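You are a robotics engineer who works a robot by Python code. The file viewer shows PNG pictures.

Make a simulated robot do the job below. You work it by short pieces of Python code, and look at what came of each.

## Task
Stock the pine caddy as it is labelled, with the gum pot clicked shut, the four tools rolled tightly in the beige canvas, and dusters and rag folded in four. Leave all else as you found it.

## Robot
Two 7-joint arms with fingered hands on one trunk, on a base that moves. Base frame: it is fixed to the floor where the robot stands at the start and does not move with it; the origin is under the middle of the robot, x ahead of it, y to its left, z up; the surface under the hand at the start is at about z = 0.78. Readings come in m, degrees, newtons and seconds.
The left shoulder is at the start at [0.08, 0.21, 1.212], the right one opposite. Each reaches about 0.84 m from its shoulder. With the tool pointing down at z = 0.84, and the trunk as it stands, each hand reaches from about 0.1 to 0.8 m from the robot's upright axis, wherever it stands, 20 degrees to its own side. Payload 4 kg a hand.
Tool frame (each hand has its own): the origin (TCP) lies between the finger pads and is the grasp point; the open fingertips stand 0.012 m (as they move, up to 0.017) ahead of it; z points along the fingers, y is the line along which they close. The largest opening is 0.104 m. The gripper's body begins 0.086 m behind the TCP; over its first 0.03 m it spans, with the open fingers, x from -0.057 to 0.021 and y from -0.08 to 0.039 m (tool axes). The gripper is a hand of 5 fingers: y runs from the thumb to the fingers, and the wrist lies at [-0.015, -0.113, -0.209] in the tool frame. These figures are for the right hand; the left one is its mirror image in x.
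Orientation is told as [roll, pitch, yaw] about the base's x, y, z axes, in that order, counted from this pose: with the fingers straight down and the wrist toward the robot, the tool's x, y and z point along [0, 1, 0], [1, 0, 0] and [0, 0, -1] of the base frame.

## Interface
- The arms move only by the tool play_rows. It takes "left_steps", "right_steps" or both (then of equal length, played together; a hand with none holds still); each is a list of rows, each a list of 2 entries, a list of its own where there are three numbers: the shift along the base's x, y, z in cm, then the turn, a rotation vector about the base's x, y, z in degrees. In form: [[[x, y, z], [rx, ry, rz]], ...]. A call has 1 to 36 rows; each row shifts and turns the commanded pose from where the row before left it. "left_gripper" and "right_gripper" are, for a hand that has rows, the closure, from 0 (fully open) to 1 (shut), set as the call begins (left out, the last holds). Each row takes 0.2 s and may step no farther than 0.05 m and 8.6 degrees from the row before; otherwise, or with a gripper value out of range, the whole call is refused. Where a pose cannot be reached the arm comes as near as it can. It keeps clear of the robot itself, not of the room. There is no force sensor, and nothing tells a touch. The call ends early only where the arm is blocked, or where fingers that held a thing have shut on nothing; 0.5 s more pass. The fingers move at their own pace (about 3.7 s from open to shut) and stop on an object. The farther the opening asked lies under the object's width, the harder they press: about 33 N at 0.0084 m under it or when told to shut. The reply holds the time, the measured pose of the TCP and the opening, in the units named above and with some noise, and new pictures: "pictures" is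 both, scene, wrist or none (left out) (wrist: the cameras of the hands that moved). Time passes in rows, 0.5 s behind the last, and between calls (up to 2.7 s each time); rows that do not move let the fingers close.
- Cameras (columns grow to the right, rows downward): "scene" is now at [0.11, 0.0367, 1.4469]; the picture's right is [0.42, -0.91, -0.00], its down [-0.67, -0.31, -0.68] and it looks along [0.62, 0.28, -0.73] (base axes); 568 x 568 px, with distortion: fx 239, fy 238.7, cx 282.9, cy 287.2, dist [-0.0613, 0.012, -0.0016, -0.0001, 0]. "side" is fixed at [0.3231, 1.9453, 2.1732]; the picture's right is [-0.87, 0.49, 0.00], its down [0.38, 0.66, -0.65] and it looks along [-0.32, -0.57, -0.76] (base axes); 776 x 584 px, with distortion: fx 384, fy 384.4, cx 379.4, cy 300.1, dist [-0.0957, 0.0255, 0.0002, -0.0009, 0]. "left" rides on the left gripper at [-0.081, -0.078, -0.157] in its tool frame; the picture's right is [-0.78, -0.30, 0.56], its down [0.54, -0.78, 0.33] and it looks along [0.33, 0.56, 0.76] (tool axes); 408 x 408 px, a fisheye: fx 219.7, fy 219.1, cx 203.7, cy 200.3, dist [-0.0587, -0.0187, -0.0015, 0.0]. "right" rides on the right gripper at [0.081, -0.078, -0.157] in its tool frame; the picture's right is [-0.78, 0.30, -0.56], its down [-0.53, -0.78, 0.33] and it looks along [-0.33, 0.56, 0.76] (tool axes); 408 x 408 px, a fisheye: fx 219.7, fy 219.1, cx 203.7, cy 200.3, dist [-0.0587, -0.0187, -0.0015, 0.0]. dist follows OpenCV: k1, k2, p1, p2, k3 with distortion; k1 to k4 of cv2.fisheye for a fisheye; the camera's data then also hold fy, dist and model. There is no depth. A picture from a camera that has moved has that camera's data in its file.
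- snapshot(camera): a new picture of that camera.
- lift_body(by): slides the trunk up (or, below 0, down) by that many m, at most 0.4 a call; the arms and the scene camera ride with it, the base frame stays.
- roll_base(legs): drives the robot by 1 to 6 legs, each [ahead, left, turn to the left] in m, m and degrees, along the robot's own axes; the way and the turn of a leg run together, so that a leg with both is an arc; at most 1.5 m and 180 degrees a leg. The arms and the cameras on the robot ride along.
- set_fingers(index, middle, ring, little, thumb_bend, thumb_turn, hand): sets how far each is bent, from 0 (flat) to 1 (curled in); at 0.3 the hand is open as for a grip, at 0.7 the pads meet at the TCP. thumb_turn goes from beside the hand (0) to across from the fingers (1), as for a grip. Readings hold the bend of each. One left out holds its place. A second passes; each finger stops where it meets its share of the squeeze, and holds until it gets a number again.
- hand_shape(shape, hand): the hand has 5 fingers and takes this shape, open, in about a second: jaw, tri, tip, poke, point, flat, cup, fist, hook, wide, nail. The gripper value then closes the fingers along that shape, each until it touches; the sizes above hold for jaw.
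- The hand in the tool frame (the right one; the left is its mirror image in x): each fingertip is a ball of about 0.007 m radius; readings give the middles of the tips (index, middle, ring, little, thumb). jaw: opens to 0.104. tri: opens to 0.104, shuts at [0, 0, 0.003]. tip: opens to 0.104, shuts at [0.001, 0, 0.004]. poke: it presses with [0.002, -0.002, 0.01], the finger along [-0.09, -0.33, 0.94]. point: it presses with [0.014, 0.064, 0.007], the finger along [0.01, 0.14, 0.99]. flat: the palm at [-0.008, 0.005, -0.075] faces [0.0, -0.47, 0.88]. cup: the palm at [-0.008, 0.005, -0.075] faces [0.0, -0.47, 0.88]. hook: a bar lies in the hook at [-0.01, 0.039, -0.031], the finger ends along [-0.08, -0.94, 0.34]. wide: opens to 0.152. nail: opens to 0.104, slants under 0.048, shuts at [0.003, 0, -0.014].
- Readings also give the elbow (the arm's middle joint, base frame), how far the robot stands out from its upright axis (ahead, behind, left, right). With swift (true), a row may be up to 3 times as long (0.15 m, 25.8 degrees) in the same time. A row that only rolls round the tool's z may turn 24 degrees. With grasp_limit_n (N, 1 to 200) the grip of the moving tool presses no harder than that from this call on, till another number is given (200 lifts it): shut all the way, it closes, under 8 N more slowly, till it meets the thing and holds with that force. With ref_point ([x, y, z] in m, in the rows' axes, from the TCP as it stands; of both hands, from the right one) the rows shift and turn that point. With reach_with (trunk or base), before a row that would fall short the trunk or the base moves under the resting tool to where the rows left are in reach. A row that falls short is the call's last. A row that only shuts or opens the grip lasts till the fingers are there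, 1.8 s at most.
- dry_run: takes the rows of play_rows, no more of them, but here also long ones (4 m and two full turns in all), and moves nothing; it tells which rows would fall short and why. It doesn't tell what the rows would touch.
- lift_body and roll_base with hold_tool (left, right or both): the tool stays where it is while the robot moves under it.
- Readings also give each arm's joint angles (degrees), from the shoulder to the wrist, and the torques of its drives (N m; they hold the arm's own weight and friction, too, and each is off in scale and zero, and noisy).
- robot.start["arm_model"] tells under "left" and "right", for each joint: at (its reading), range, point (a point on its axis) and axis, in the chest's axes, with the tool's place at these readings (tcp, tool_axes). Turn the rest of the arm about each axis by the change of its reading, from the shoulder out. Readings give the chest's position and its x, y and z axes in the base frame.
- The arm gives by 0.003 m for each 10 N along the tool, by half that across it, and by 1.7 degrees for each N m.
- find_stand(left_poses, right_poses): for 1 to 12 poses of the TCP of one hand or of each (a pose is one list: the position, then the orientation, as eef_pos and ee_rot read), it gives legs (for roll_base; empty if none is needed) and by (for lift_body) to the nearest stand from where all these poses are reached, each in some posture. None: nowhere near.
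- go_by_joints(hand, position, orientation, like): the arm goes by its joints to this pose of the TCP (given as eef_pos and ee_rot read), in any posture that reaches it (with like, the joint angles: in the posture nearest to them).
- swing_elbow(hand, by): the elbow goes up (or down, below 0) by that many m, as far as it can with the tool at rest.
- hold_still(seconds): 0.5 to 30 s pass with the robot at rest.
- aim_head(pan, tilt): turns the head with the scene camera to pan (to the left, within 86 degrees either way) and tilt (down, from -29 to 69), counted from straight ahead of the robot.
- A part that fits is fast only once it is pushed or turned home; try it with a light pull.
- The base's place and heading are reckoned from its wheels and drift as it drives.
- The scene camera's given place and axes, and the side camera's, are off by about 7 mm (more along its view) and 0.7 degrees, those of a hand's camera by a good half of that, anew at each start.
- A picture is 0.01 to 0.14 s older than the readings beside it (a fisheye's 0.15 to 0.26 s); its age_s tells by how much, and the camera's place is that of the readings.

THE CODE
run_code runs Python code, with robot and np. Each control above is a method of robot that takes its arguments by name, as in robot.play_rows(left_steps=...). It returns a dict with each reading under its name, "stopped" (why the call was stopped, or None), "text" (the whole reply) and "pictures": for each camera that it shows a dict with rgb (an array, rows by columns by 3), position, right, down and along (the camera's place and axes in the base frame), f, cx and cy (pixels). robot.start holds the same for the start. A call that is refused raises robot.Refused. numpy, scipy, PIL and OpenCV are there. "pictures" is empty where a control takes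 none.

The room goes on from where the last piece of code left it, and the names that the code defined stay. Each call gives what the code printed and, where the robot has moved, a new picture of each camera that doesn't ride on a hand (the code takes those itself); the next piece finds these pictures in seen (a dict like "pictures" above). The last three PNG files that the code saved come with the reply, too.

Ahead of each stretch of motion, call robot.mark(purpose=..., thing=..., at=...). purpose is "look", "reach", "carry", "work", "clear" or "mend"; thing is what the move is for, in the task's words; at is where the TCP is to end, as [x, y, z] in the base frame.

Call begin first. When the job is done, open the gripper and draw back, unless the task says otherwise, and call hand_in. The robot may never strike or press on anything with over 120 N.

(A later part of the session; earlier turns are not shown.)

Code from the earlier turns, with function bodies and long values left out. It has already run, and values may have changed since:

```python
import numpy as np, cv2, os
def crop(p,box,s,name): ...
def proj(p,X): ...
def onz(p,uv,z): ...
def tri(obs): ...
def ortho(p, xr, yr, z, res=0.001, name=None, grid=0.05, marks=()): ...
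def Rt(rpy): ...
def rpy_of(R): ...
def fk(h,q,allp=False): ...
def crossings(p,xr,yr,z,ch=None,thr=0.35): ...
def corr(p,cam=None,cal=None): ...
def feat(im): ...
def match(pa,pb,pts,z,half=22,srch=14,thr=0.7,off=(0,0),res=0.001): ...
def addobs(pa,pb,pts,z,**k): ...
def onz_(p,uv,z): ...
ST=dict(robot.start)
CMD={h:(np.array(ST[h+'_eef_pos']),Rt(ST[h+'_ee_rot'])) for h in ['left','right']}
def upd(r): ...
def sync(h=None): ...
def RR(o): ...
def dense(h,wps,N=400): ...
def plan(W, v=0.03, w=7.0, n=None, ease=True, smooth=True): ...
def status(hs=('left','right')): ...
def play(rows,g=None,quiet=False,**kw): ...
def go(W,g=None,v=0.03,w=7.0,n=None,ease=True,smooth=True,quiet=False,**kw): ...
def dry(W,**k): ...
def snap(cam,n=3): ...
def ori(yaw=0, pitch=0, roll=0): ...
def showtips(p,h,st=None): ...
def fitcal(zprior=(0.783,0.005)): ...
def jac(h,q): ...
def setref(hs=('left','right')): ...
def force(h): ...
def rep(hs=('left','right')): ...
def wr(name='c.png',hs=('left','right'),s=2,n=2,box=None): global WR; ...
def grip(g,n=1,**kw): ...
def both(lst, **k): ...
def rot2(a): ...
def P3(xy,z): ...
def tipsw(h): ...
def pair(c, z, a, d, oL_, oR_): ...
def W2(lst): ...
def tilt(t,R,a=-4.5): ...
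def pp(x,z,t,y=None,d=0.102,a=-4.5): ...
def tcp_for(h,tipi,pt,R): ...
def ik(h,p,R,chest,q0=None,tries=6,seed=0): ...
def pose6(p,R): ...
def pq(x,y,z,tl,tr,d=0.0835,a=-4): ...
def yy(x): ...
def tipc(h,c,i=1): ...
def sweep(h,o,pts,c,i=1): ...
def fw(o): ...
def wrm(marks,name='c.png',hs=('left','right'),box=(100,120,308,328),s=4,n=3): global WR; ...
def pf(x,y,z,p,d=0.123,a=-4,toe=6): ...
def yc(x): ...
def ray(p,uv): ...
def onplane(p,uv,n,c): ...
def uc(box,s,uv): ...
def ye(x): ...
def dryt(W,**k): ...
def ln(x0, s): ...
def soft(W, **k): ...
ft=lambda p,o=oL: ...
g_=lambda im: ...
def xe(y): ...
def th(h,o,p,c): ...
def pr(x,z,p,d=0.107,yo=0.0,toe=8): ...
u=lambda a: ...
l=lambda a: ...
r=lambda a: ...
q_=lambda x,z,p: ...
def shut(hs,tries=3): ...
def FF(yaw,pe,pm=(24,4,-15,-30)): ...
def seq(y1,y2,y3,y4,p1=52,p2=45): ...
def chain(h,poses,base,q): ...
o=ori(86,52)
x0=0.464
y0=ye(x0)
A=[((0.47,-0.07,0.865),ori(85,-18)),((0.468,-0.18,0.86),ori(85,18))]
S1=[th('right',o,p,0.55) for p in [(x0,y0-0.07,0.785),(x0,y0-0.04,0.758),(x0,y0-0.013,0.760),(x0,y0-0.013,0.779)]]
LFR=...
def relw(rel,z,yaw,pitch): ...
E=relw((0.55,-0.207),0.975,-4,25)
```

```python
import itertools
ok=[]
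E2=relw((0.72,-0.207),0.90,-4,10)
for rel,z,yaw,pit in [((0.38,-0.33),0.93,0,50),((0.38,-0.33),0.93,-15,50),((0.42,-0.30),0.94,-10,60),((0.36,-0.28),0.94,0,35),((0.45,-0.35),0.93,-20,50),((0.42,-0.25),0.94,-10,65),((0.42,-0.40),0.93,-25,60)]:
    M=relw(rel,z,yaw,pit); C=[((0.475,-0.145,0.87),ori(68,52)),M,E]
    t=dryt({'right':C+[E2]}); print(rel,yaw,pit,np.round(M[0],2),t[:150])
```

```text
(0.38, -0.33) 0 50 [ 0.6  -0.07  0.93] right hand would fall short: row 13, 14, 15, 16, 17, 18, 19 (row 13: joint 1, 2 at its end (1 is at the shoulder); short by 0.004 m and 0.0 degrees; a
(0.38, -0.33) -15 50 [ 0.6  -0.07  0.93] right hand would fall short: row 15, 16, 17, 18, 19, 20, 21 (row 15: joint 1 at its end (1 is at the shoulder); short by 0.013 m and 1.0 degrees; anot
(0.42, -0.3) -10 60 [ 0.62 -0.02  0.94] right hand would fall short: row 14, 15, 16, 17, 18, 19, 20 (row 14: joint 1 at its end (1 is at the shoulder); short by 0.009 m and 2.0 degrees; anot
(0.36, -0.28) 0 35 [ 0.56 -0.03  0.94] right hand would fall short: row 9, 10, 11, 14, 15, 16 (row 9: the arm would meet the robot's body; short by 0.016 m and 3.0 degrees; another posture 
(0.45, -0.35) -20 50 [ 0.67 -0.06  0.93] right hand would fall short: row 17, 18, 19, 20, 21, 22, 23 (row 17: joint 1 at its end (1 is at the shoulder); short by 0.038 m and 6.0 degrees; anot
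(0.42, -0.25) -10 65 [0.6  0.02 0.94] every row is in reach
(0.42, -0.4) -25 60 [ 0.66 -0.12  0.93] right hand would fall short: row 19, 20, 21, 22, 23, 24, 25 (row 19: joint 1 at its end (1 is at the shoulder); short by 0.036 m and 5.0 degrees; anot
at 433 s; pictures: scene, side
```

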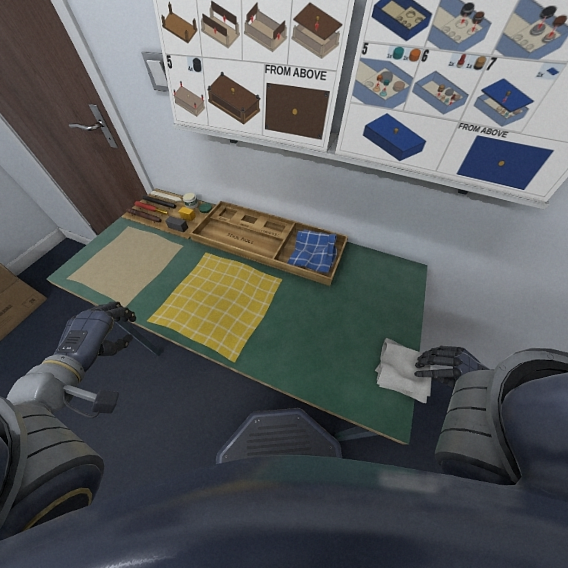

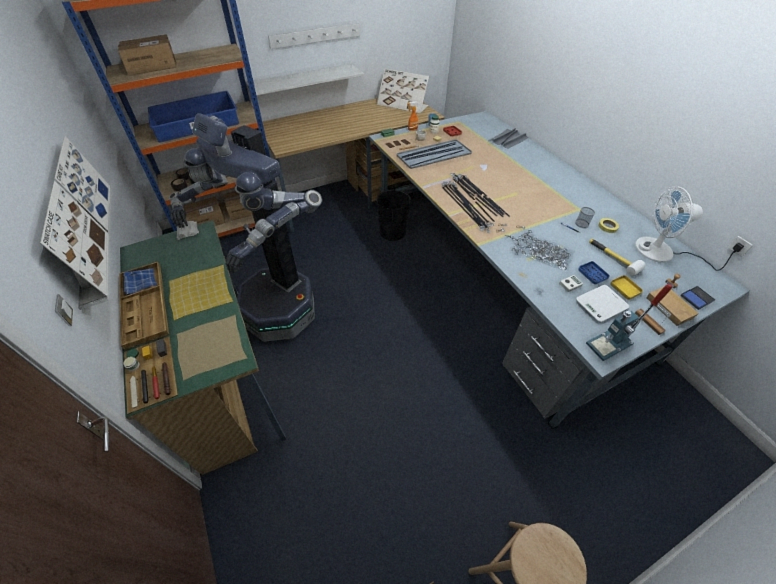

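```python
robot.mark(purpose='carry',thing='rag',at=[0.79,0.197,0.84])
go({'right':[((0.468,-0.135,0.875),ori(80,50))]},g={'right':1.0},v=0.02,quiet=True)
upd(robot.lift_body(by=0.08)); sync()
def roll_to(x,y,hd,**k):
    b=ST['robot x, y, heading']; dth=hd-b[2]; am=np.radians(b[2]+dth/2); d=np.array([x-b[0],y-b[1]])
    f=np.sinc(np.radians(dth)/2/np.pi)
    a=(np.cos(am)*d[0]+np.sin(am)*d[1])/f; l=(-np.sin(am)*d[0]+np.cos(am)*d[1])/f
    upd(robot.roll_base(legs=[[float(a),float(l),float(dth)]],**k)); sync(); print(ST['stopped'],ST['robot x, y, heading'])
roll_to(0.05,0.41,-2); status()
sc=snap('scene',4); ortho(sc,(0.28,0.92),(0.05,0.98),0.783,res=0.0008,name='a.png',grid=0.05)
wr('c.png',hs=('right',),s=2,n=3)
```

```text
None [0.0492, 0.4154, -2.2]
left pos [0.3983, 0.6959, 0.9923] rot [0.2, -29.8, -7.7] gap 0.0266 err mm [0. 0. 0.] q [-31.5, -66.1, 58.6, 140.8, 65.6, -24.7, -15.6] tq [-0.48, -6.16, 2.76, 4.08, 0.1, 1.28, -0.03]
right pos [0.2741, 0.0645, 0.9538] rot [0.1, -50.1, 53.5] gap 0.0 err mm [0. 0. 0.] q [-40.6, -53.3, 78.3, 90.8, -41.5, 96.9, 80.7] tq [0.17, -8.02, 3.39, 3.54, 1.34, 0.17, 0.01]
at 440 s; pictures: scene, side, a.png, c.png
```

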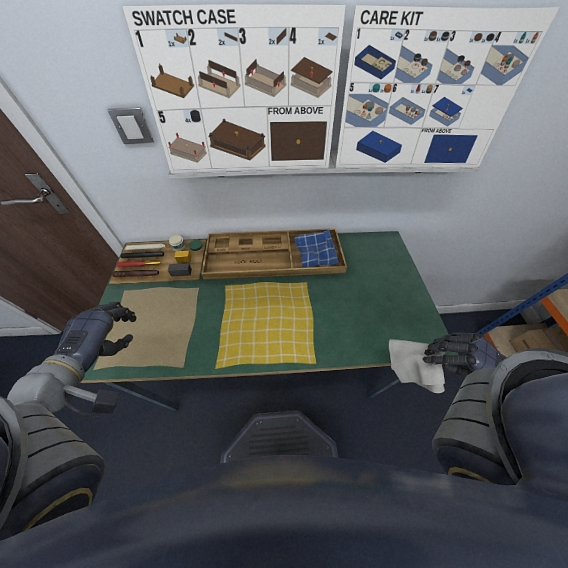

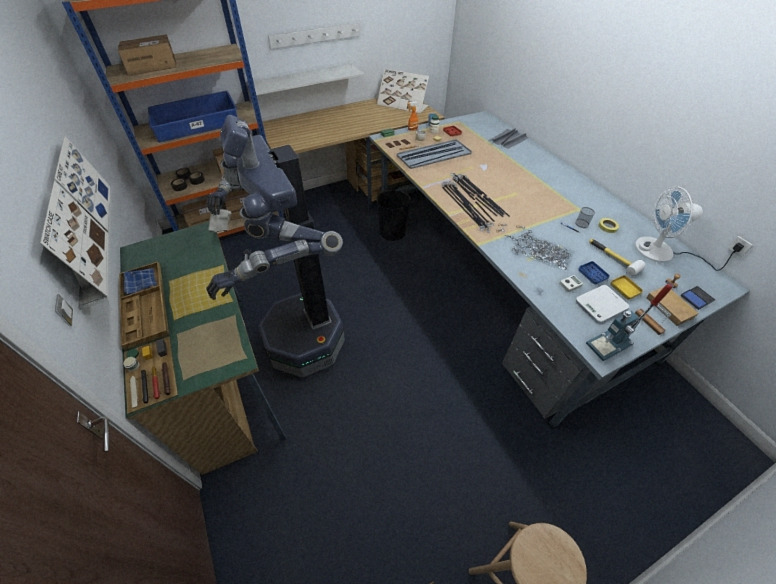

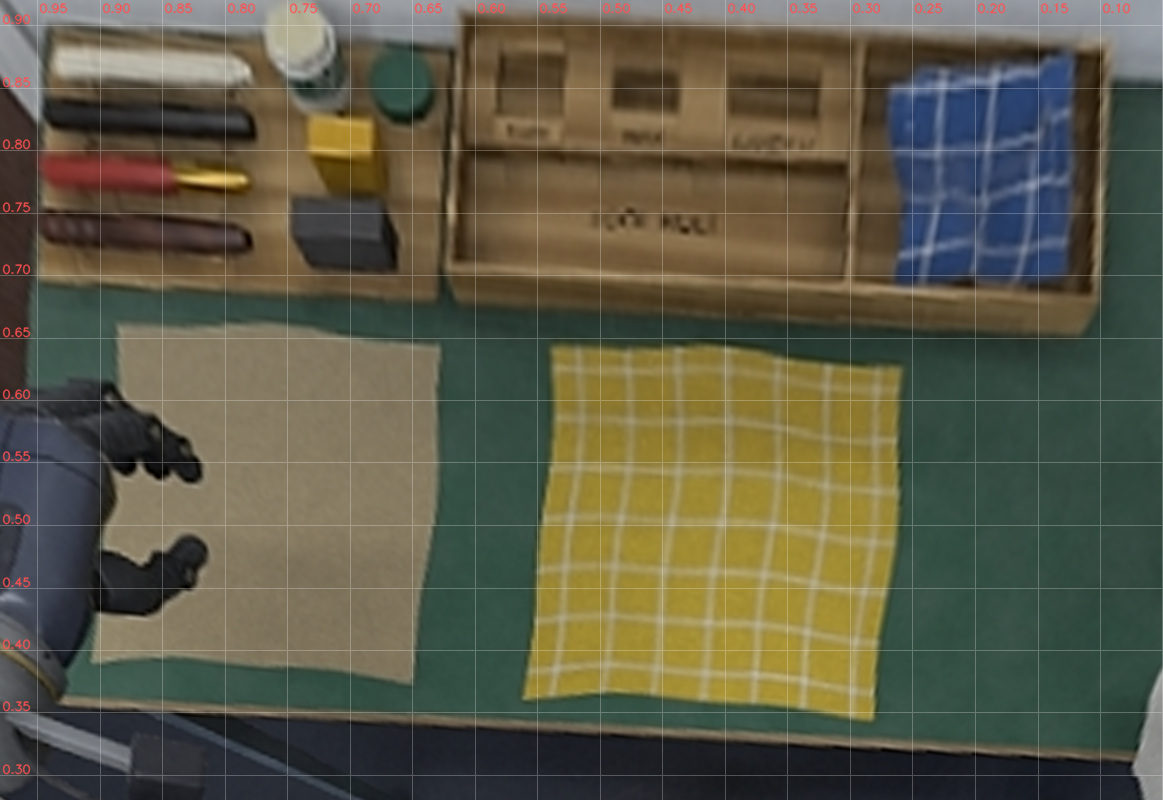

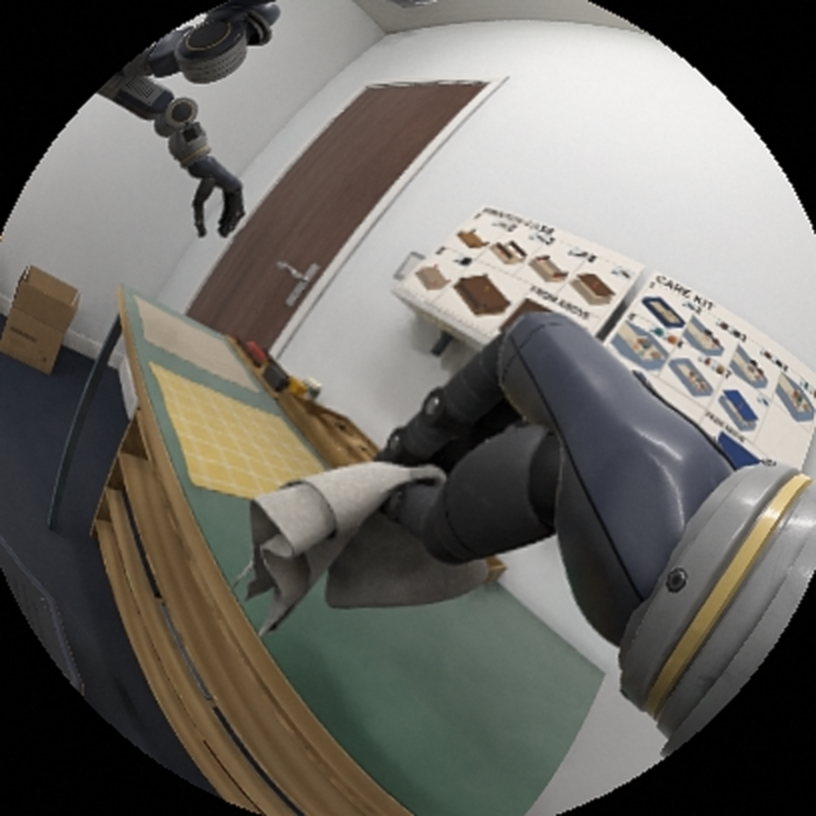

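```python
LFR=[((0.70,0.203,0.925),ori(-4,15)),((0.725,0.202,0.90),ori(-4,8)),((0.76,0.199,0.868),ori(-4,2)),((0.788,0.197,0.838),ori(-4,-2))]
E=((0.67,0.203,0.97),ori(-4,22))
for nm,C in {'a':[((0.38,0.13,0.95),ori(20,52)),((0.48,0.17,0.95),ori(-6,55)),E],'b':[((0.36,0.15,0.95),ori(15,55)),((0.45,0.19,0.95),ori(-10,65)),E],'c':[((0.36,0.12,0.96),ori(15,45)),((0.48,0.2,0.96),ori(-4,35)),E],'d':[((0.35,0.15,0.94),ori(5,45)),((0.45,0.22,0.94),ori(-15,45)),E]}.items():
    rows=plan({'right':C+LFR},v=0.035,w=7.5); n=len(rows['right'])
    t=robot.dry_run(right_steps=rows['right'][:36])['text'].split('\n')[0]
    print(nm,n,t[:200])
```

```text
a 23 every row is in reach
b 25 right hand would fall short: row 10 (row 10: the arm would meet the robot's body; short by 0.016 m and 4.0 degrees; another posture of the arm reaches the last pose; with reach_with the robot looks fo
c 24 right hand would fall short: row 14, 15, 16, 17, 18, 19, 20, 21, 22, 23, 24 (row 14: joint 1 at its end (1 is at the shoulder); short by 0.015 m and 1.0 degrees; another posture of the arm reaches the
d 26 right hand would fall short: row 11, 12 (row 11: the arm would meet the robot's body; short by 0.006 m and 1.0 degrees; another posture of the arm reaches the last pose; with reach_with the robot look
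at 440 s; pictures: scene, side
```

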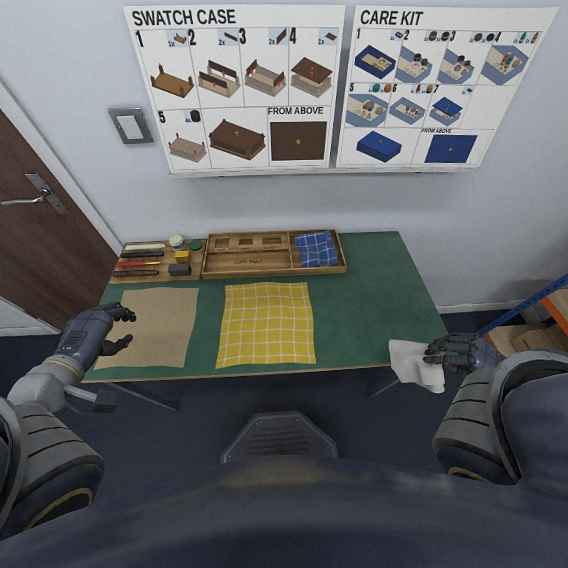

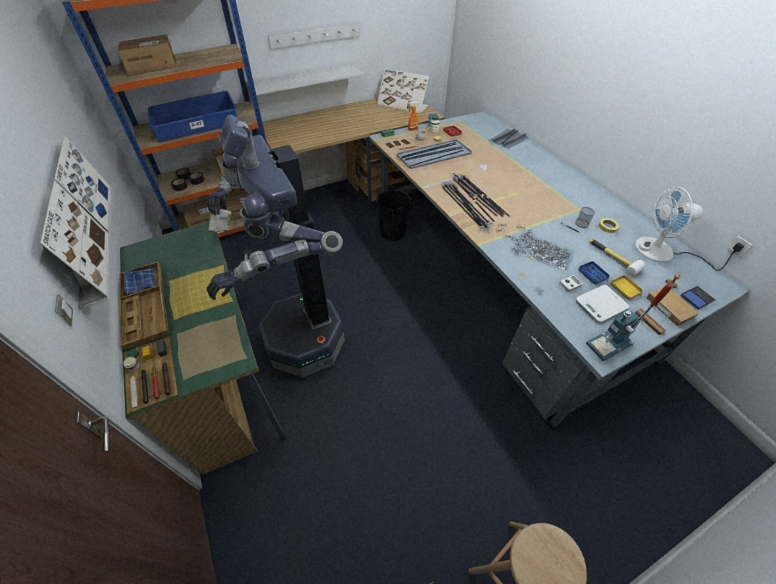

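```python
C=[((0.38,0.13,0.95),ori(20,52)),((0.48,0.17,0.95),ori(-6,55)),E]
rows=plan({'right':C+LFR},v=0.035,w=7.5)
P=CMD['right'][0]+np.cumsum([r[0] for r in rows['right']],0)/100
k=int(np.argmin(np.linalg.norm(P-np.array([0.69,0.203,0.95]),axis=1))); print(k,P[k])
play({'right':rows['right'][:k+1]})
WR={h:snap(h,4) for h in ('left','right')}; sc=snap('scene',4)
crop(WR['right'],(20,150,278,408),4,'b.png'); crop(sc,(270,190,390,310),8,'a.png')
```

```text
16 [0.69098472 0.203      0.94043682]
right pos [0.6914, 0.2047, 0.9412] rot [0.2, -16.9, -3.9] gap 0.0 err mm [0.4 1.7 0.8] q [-31.9, 39.2, 44.5, 86.7, -13.8, -62.0, -17.0] tq [-0.04, 10.85, -3.07, 5.19, 0.35, 1.01, -0.11]
at 448 s; pictures: scene, side, b.png, a.png
```

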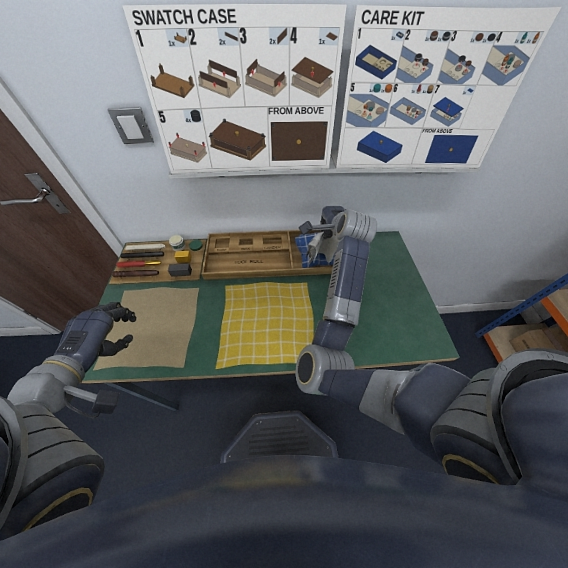

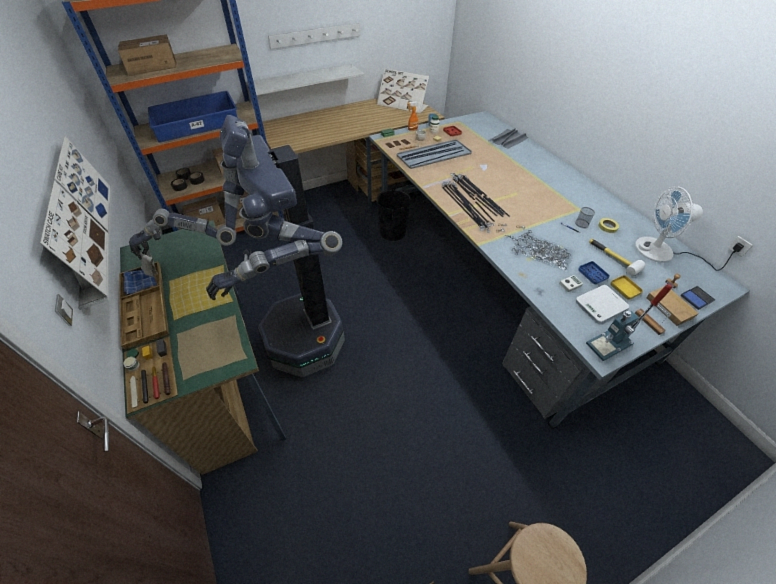

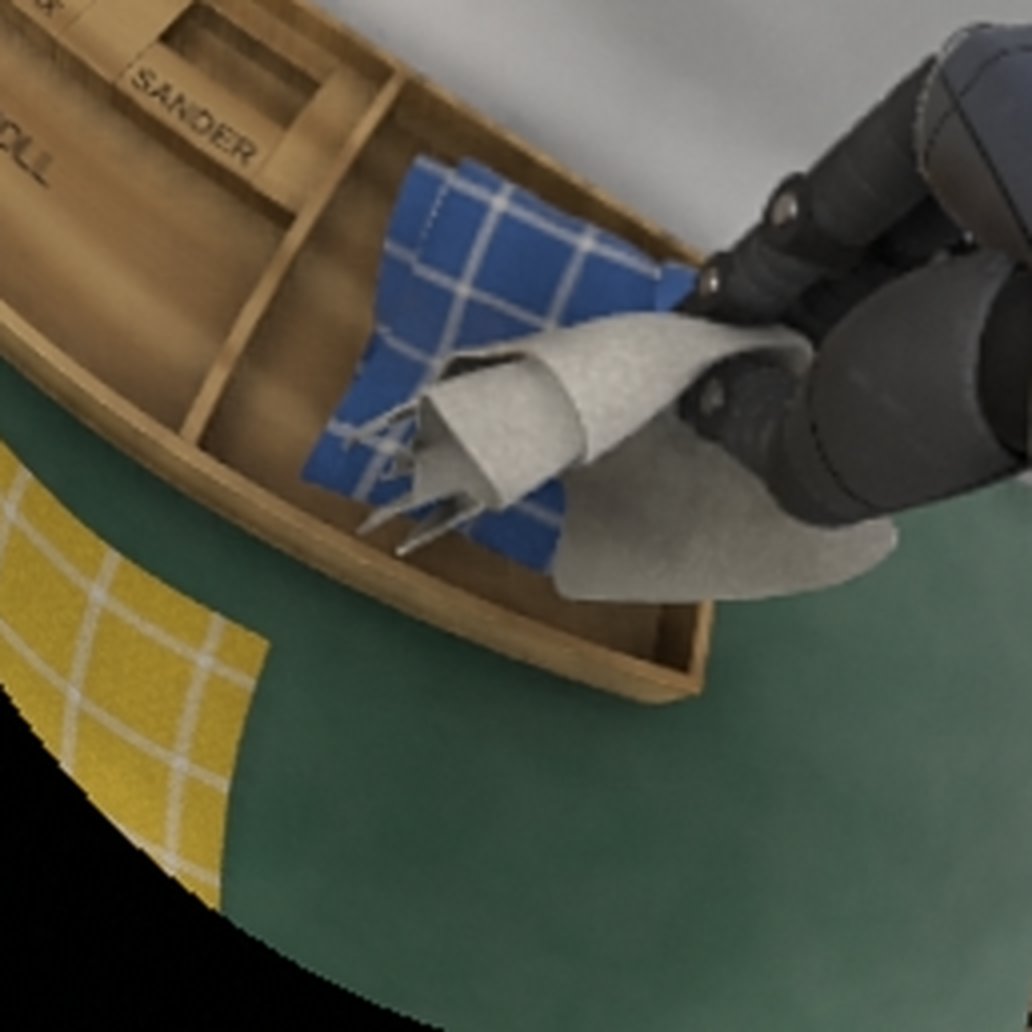

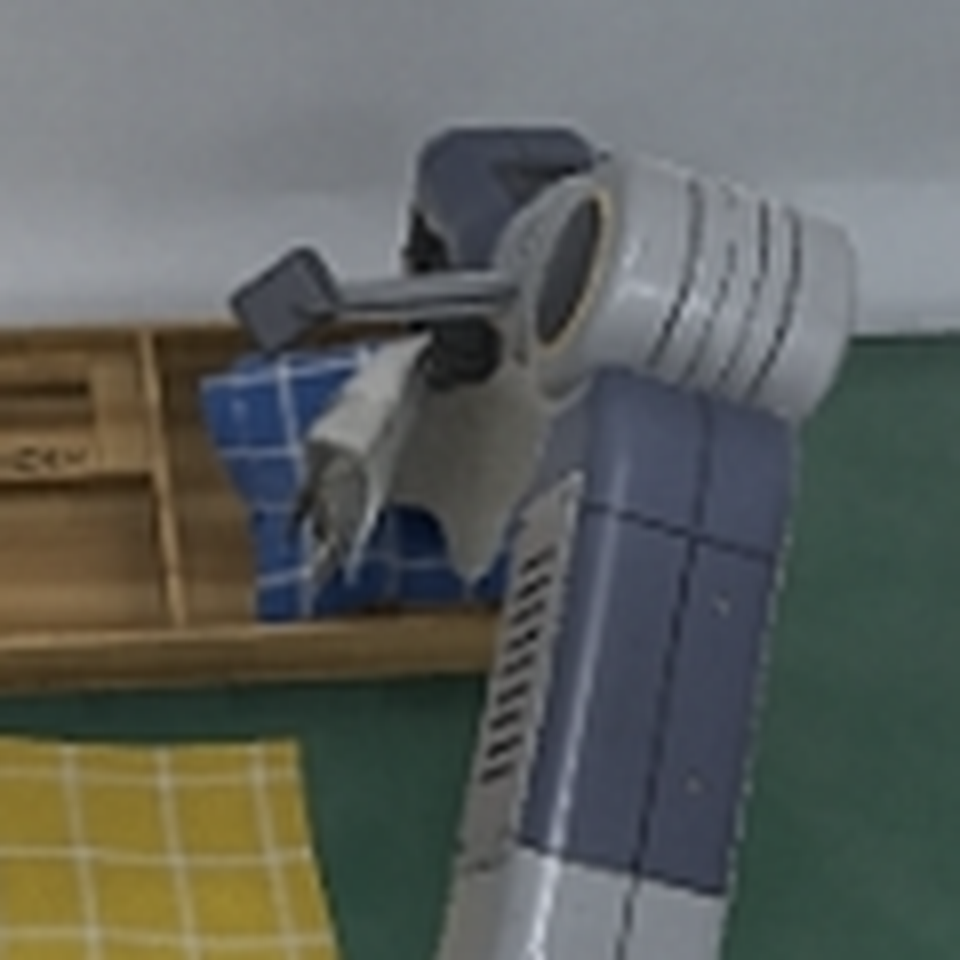

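```python
status()
import inspect
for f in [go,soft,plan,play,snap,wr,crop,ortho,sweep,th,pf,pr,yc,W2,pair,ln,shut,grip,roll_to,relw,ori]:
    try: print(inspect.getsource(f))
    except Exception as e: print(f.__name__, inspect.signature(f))
p=snap('scene','sc.png')
```

```text
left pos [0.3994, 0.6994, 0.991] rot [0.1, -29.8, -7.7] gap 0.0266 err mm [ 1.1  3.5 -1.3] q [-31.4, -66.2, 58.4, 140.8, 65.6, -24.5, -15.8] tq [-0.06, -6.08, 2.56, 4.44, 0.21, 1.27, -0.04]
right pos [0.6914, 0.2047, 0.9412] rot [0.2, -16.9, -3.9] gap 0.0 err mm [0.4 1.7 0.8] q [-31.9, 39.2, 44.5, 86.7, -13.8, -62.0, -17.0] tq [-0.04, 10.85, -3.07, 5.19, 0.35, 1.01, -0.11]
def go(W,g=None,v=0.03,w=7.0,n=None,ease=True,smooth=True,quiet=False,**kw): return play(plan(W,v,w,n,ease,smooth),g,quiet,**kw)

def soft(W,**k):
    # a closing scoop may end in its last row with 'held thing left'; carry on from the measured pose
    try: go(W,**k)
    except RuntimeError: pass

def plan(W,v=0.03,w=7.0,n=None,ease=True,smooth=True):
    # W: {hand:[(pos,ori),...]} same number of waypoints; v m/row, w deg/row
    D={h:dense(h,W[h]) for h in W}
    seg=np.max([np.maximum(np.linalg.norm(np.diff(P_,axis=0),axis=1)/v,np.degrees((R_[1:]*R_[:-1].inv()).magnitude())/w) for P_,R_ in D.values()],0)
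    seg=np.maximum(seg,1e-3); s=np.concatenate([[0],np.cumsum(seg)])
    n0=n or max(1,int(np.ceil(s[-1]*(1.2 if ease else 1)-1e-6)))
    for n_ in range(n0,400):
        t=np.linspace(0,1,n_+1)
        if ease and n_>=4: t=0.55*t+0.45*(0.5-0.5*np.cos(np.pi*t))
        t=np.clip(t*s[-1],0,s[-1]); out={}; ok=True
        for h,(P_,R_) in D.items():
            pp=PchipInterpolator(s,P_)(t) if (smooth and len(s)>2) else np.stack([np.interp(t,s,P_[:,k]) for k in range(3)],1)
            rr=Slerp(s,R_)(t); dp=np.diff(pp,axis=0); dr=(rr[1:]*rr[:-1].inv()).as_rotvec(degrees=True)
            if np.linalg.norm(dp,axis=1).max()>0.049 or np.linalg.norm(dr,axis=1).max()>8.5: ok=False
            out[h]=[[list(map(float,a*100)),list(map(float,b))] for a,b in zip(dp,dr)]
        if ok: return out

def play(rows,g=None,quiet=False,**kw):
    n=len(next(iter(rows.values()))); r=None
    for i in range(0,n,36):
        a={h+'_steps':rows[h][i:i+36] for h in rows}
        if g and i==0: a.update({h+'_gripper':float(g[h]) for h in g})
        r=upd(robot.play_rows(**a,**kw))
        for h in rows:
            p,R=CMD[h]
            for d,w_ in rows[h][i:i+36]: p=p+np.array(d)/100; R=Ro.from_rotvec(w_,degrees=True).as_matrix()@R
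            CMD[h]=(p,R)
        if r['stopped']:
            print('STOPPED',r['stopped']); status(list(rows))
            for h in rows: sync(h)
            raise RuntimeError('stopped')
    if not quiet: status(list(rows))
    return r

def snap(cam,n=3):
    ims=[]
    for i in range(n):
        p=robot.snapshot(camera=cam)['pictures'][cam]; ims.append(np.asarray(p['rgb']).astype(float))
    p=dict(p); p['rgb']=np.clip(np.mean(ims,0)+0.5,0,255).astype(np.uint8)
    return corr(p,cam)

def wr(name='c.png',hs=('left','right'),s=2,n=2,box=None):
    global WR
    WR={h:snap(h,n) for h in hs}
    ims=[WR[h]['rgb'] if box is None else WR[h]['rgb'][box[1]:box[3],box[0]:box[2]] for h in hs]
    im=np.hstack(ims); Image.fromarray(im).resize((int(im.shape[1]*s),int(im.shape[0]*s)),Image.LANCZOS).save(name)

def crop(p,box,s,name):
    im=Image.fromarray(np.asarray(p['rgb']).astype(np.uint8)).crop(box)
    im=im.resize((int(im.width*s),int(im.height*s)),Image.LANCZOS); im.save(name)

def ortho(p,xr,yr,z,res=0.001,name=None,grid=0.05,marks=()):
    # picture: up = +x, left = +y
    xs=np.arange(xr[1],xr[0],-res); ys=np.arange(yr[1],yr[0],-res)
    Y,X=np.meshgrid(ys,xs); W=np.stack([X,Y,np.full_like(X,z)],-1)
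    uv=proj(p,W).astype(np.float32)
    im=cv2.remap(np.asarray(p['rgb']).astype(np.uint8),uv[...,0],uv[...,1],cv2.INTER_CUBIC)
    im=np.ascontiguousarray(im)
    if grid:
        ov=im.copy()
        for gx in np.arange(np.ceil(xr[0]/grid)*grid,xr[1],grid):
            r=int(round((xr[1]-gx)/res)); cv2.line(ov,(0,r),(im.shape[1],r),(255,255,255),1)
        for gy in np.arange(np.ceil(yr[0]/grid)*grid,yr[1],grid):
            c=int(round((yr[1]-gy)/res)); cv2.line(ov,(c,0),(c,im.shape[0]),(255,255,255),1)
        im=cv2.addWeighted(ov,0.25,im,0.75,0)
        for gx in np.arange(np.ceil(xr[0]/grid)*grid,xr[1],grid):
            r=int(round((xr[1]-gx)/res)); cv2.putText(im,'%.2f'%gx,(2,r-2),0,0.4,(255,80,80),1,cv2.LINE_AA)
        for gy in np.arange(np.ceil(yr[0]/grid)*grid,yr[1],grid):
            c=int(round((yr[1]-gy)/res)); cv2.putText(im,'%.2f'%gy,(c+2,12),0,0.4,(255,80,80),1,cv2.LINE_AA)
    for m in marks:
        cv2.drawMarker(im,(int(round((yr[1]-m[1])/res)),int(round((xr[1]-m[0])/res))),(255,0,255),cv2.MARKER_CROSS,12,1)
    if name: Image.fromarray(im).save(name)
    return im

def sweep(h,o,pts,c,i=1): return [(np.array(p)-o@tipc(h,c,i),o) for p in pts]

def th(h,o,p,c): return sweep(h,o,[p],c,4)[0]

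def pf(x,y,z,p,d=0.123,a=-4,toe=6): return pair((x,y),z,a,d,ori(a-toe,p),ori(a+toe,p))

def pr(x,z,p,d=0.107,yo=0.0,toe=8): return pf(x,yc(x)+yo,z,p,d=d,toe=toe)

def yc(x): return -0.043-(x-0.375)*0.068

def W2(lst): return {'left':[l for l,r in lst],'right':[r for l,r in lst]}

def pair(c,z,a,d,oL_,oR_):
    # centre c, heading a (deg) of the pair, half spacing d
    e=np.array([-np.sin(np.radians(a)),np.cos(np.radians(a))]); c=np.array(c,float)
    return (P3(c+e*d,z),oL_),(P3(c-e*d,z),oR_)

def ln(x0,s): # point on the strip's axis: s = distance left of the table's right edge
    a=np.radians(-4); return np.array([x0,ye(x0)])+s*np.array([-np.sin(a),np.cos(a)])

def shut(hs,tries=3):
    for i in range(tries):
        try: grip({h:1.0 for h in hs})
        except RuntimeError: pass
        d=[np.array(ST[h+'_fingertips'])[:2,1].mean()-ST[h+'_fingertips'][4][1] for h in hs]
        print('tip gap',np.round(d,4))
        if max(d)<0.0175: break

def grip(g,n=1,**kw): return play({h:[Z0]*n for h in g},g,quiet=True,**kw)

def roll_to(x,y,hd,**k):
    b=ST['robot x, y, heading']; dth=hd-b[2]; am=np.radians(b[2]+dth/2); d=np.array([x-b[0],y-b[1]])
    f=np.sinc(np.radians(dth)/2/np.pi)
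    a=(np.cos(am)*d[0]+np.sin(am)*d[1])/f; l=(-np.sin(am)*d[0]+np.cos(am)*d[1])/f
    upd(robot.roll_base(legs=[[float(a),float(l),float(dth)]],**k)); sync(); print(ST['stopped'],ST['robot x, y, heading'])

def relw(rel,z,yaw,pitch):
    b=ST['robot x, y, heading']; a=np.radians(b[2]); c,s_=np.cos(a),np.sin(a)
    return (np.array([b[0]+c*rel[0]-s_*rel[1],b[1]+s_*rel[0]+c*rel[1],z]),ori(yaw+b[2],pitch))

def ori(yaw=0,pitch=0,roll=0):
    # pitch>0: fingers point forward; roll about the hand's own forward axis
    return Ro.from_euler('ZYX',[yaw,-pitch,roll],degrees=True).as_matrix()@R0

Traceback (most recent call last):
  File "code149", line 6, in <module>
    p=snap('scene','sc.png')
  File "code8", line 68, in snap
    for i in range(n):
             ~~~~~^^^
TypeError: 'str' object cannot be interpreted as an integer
at 448 s; pictures: none, as the robot has not moved
```

```python
p=snap('scene'); crop(p,(84,84,484,484),2.5,'sc.png')
s=snap('side'); crop(s,(0,0,776,584),1.5,'sd.png')
wr('c.png',('right',),2)
```

```text
at 448 s; pictures: sc.png, sd.png, c.png
```

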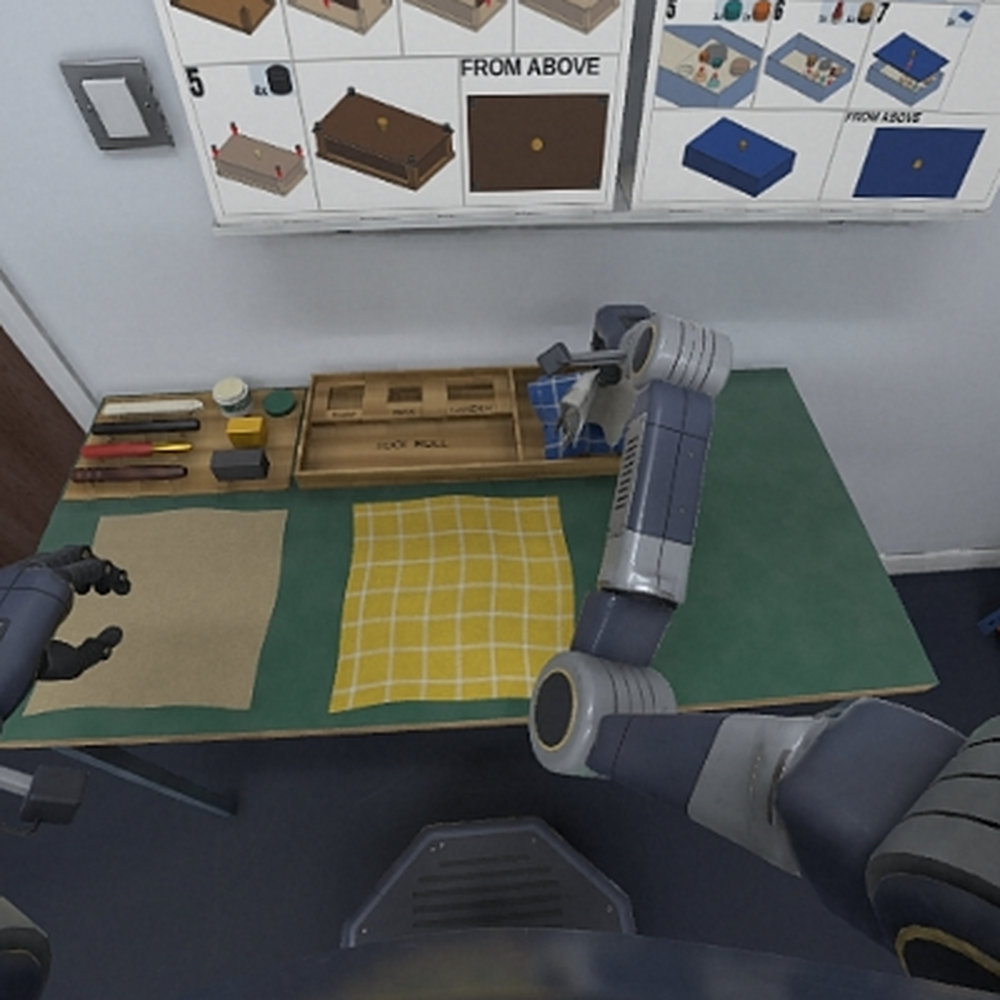

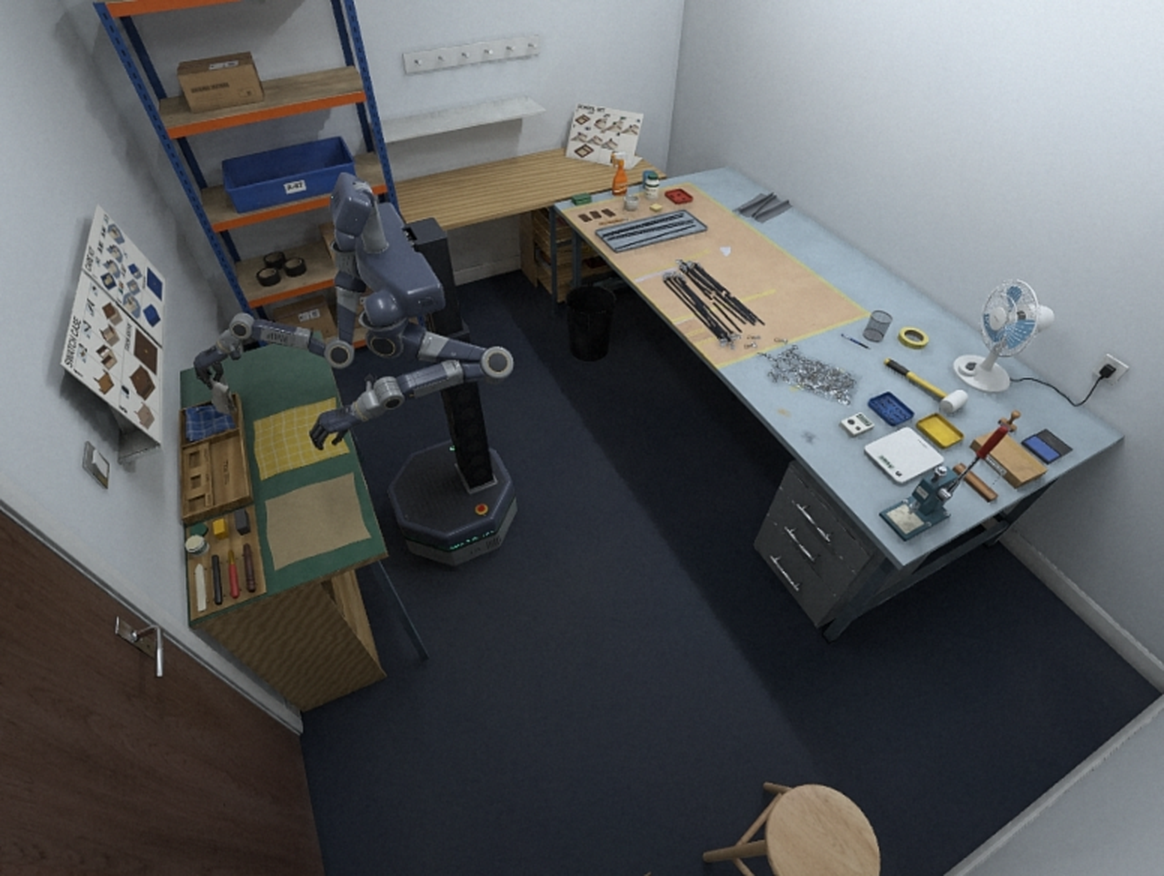

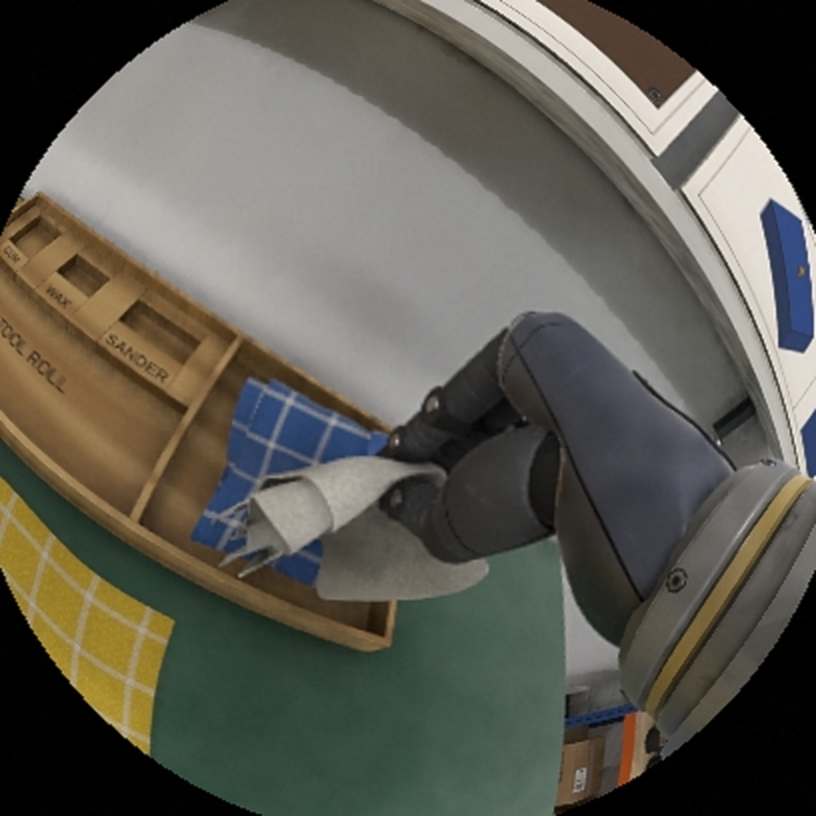

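```python
s=snap('side',6); crop(s,(105,220,185,310),10,'sd.png')
p=snap('scene',5); crop(p,(280,200,370,290),10,'sc.png')
wr('c.png',('right',),5,3,box=(80,170,270,340))
print(LFR)
```

```text
[((0.7, 0.203, 0.925), array([[ 6.97564737e-02,  9.63572880e-01,  2.58188575e-01],
       [ 9.97564050e-01, -6.73795795e-02, -1.80543039e-02],
       [-3.46944695e-18,  2.58819045e-01, -9.65925826e-01]])), ((0.725, 0.202, 0.9), array([[ 6.97564737e-02,  9.87855825e-01,  1.38834082e-01],
       [ 9.97564050e-01, -6.90776085e-02, -9.70822476e-03],
       [ 8.67361738e-19,  1.39173101e-01, -9.90268069e-01]])), ((0.76, 0.199, 0.868), array([[ 0.06975647,  0.99695636,  0.03481448],
       [ 0.99756405, -0.06971398, -0.00243447],
       [ 0.        ,  0.0348995 , -0.99939083]])), ((0.788, 0.197, 0.838), array([[ 0.06975647,  0.99695636, -0.03481448],
       [ 0.99756405, -0.06971398,  0.00243447],
       [ 0.        , -0.0348995 , -0.99939083]]))]
at 448 s; pictures: sd.png, sc.png, c.png
```

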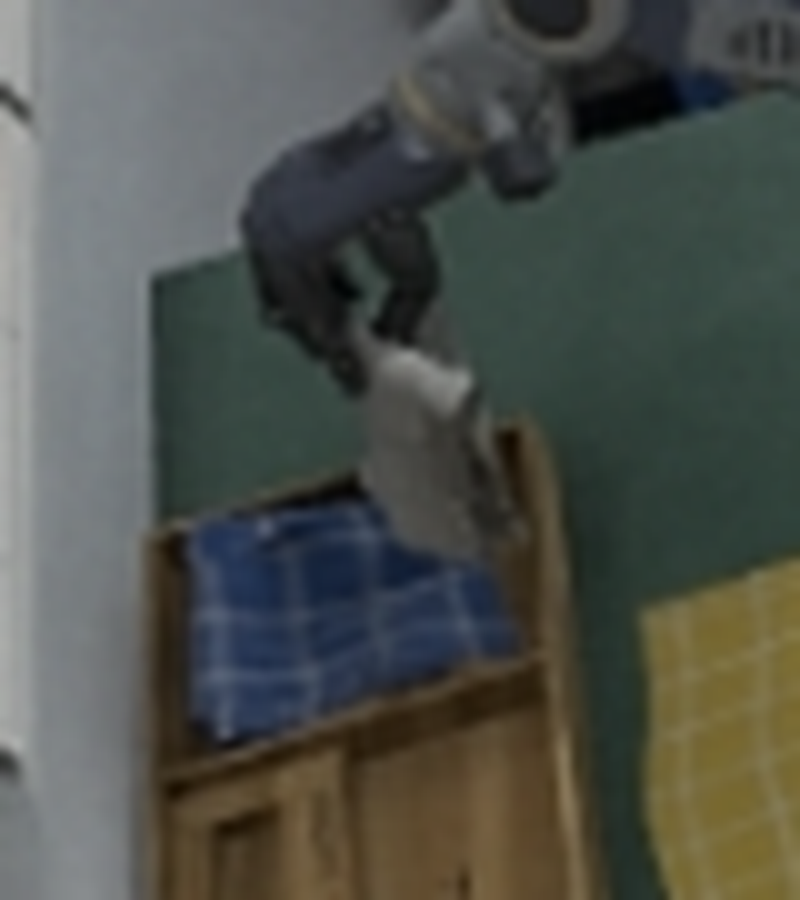

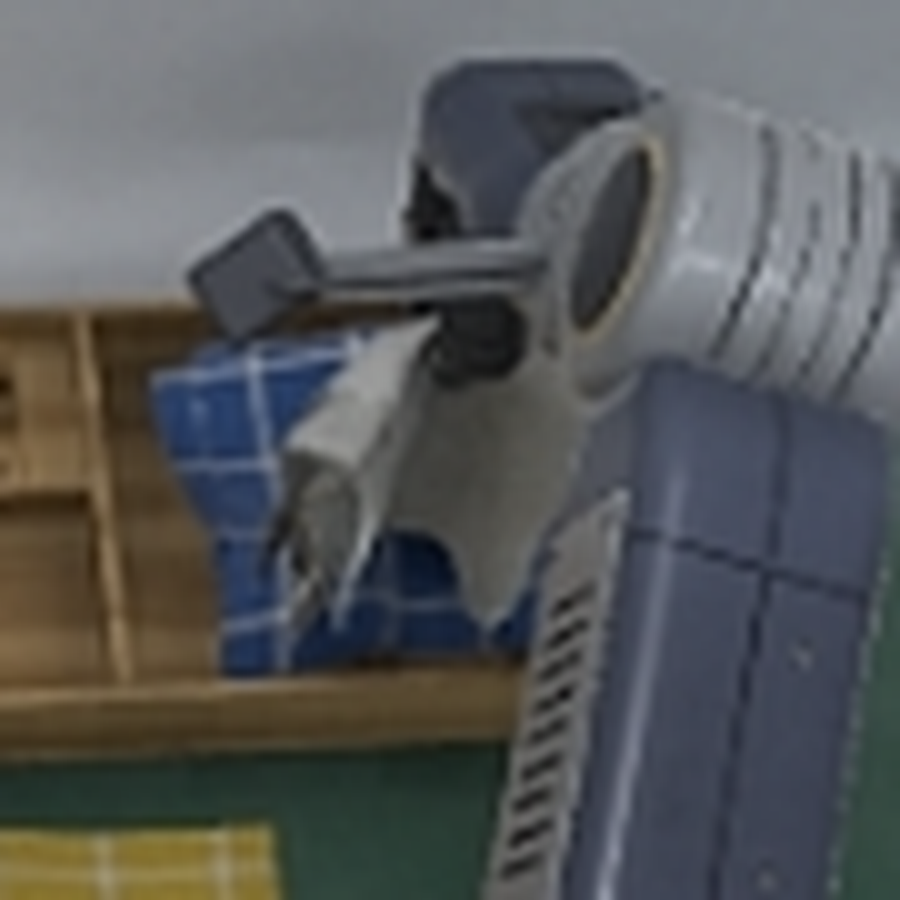

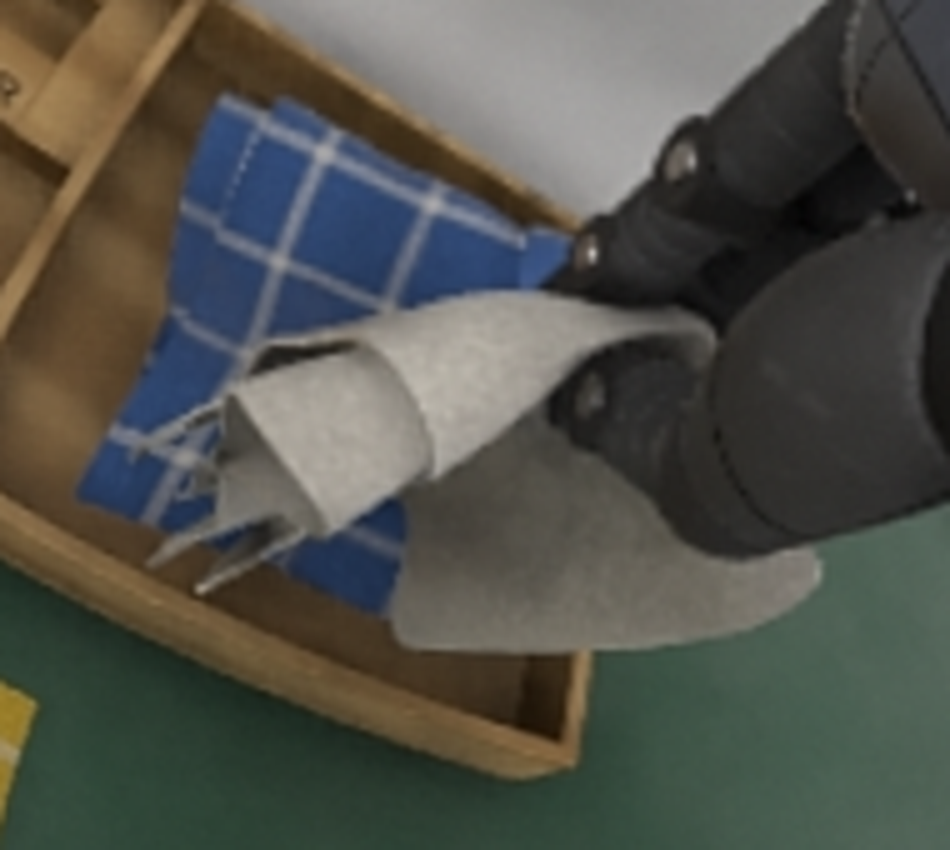

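```python
LFR2=[((0.712,0.203,0.925),ori(-4,15)),((0.735,0.202,0.90),ori(-4,8)),((0.766,0.199,0.868),ori(-4,2)),((0.793,0.197,0.838),ori(-4,-2))]
print(dryt({'right':LFR2}))
robot.mark(purpose='carry',thing='rag',at=[0.793,0.197,0.838])
go({'right':LFR2[:3]},v=0.018)
wr('c.png',('right',),4,3,box=(40,140,300,370))
s=snap('side',6); crop(s,(105,220,185,310),10,'sd.png')
p=snap('scene',5); crop(p,(280,200,370,290),10,'sc.png')
```

```text
every row is in reach
right pos [0.7664, 0.2007, 0.8685] rot [0.1, -1.7, -4.2] gap 0.0 err mm [0.4 1.7 0.5] q [-16.5, 56.9, 40.7, 45.7, -26.0, -56.0, -11.3] tq [-0.71, 15.16, -2.65, 5.63, 0.28, 0.9, -0.08]
at 450 s; pictures: scene, side, c.png, sd.png, sc.png
```

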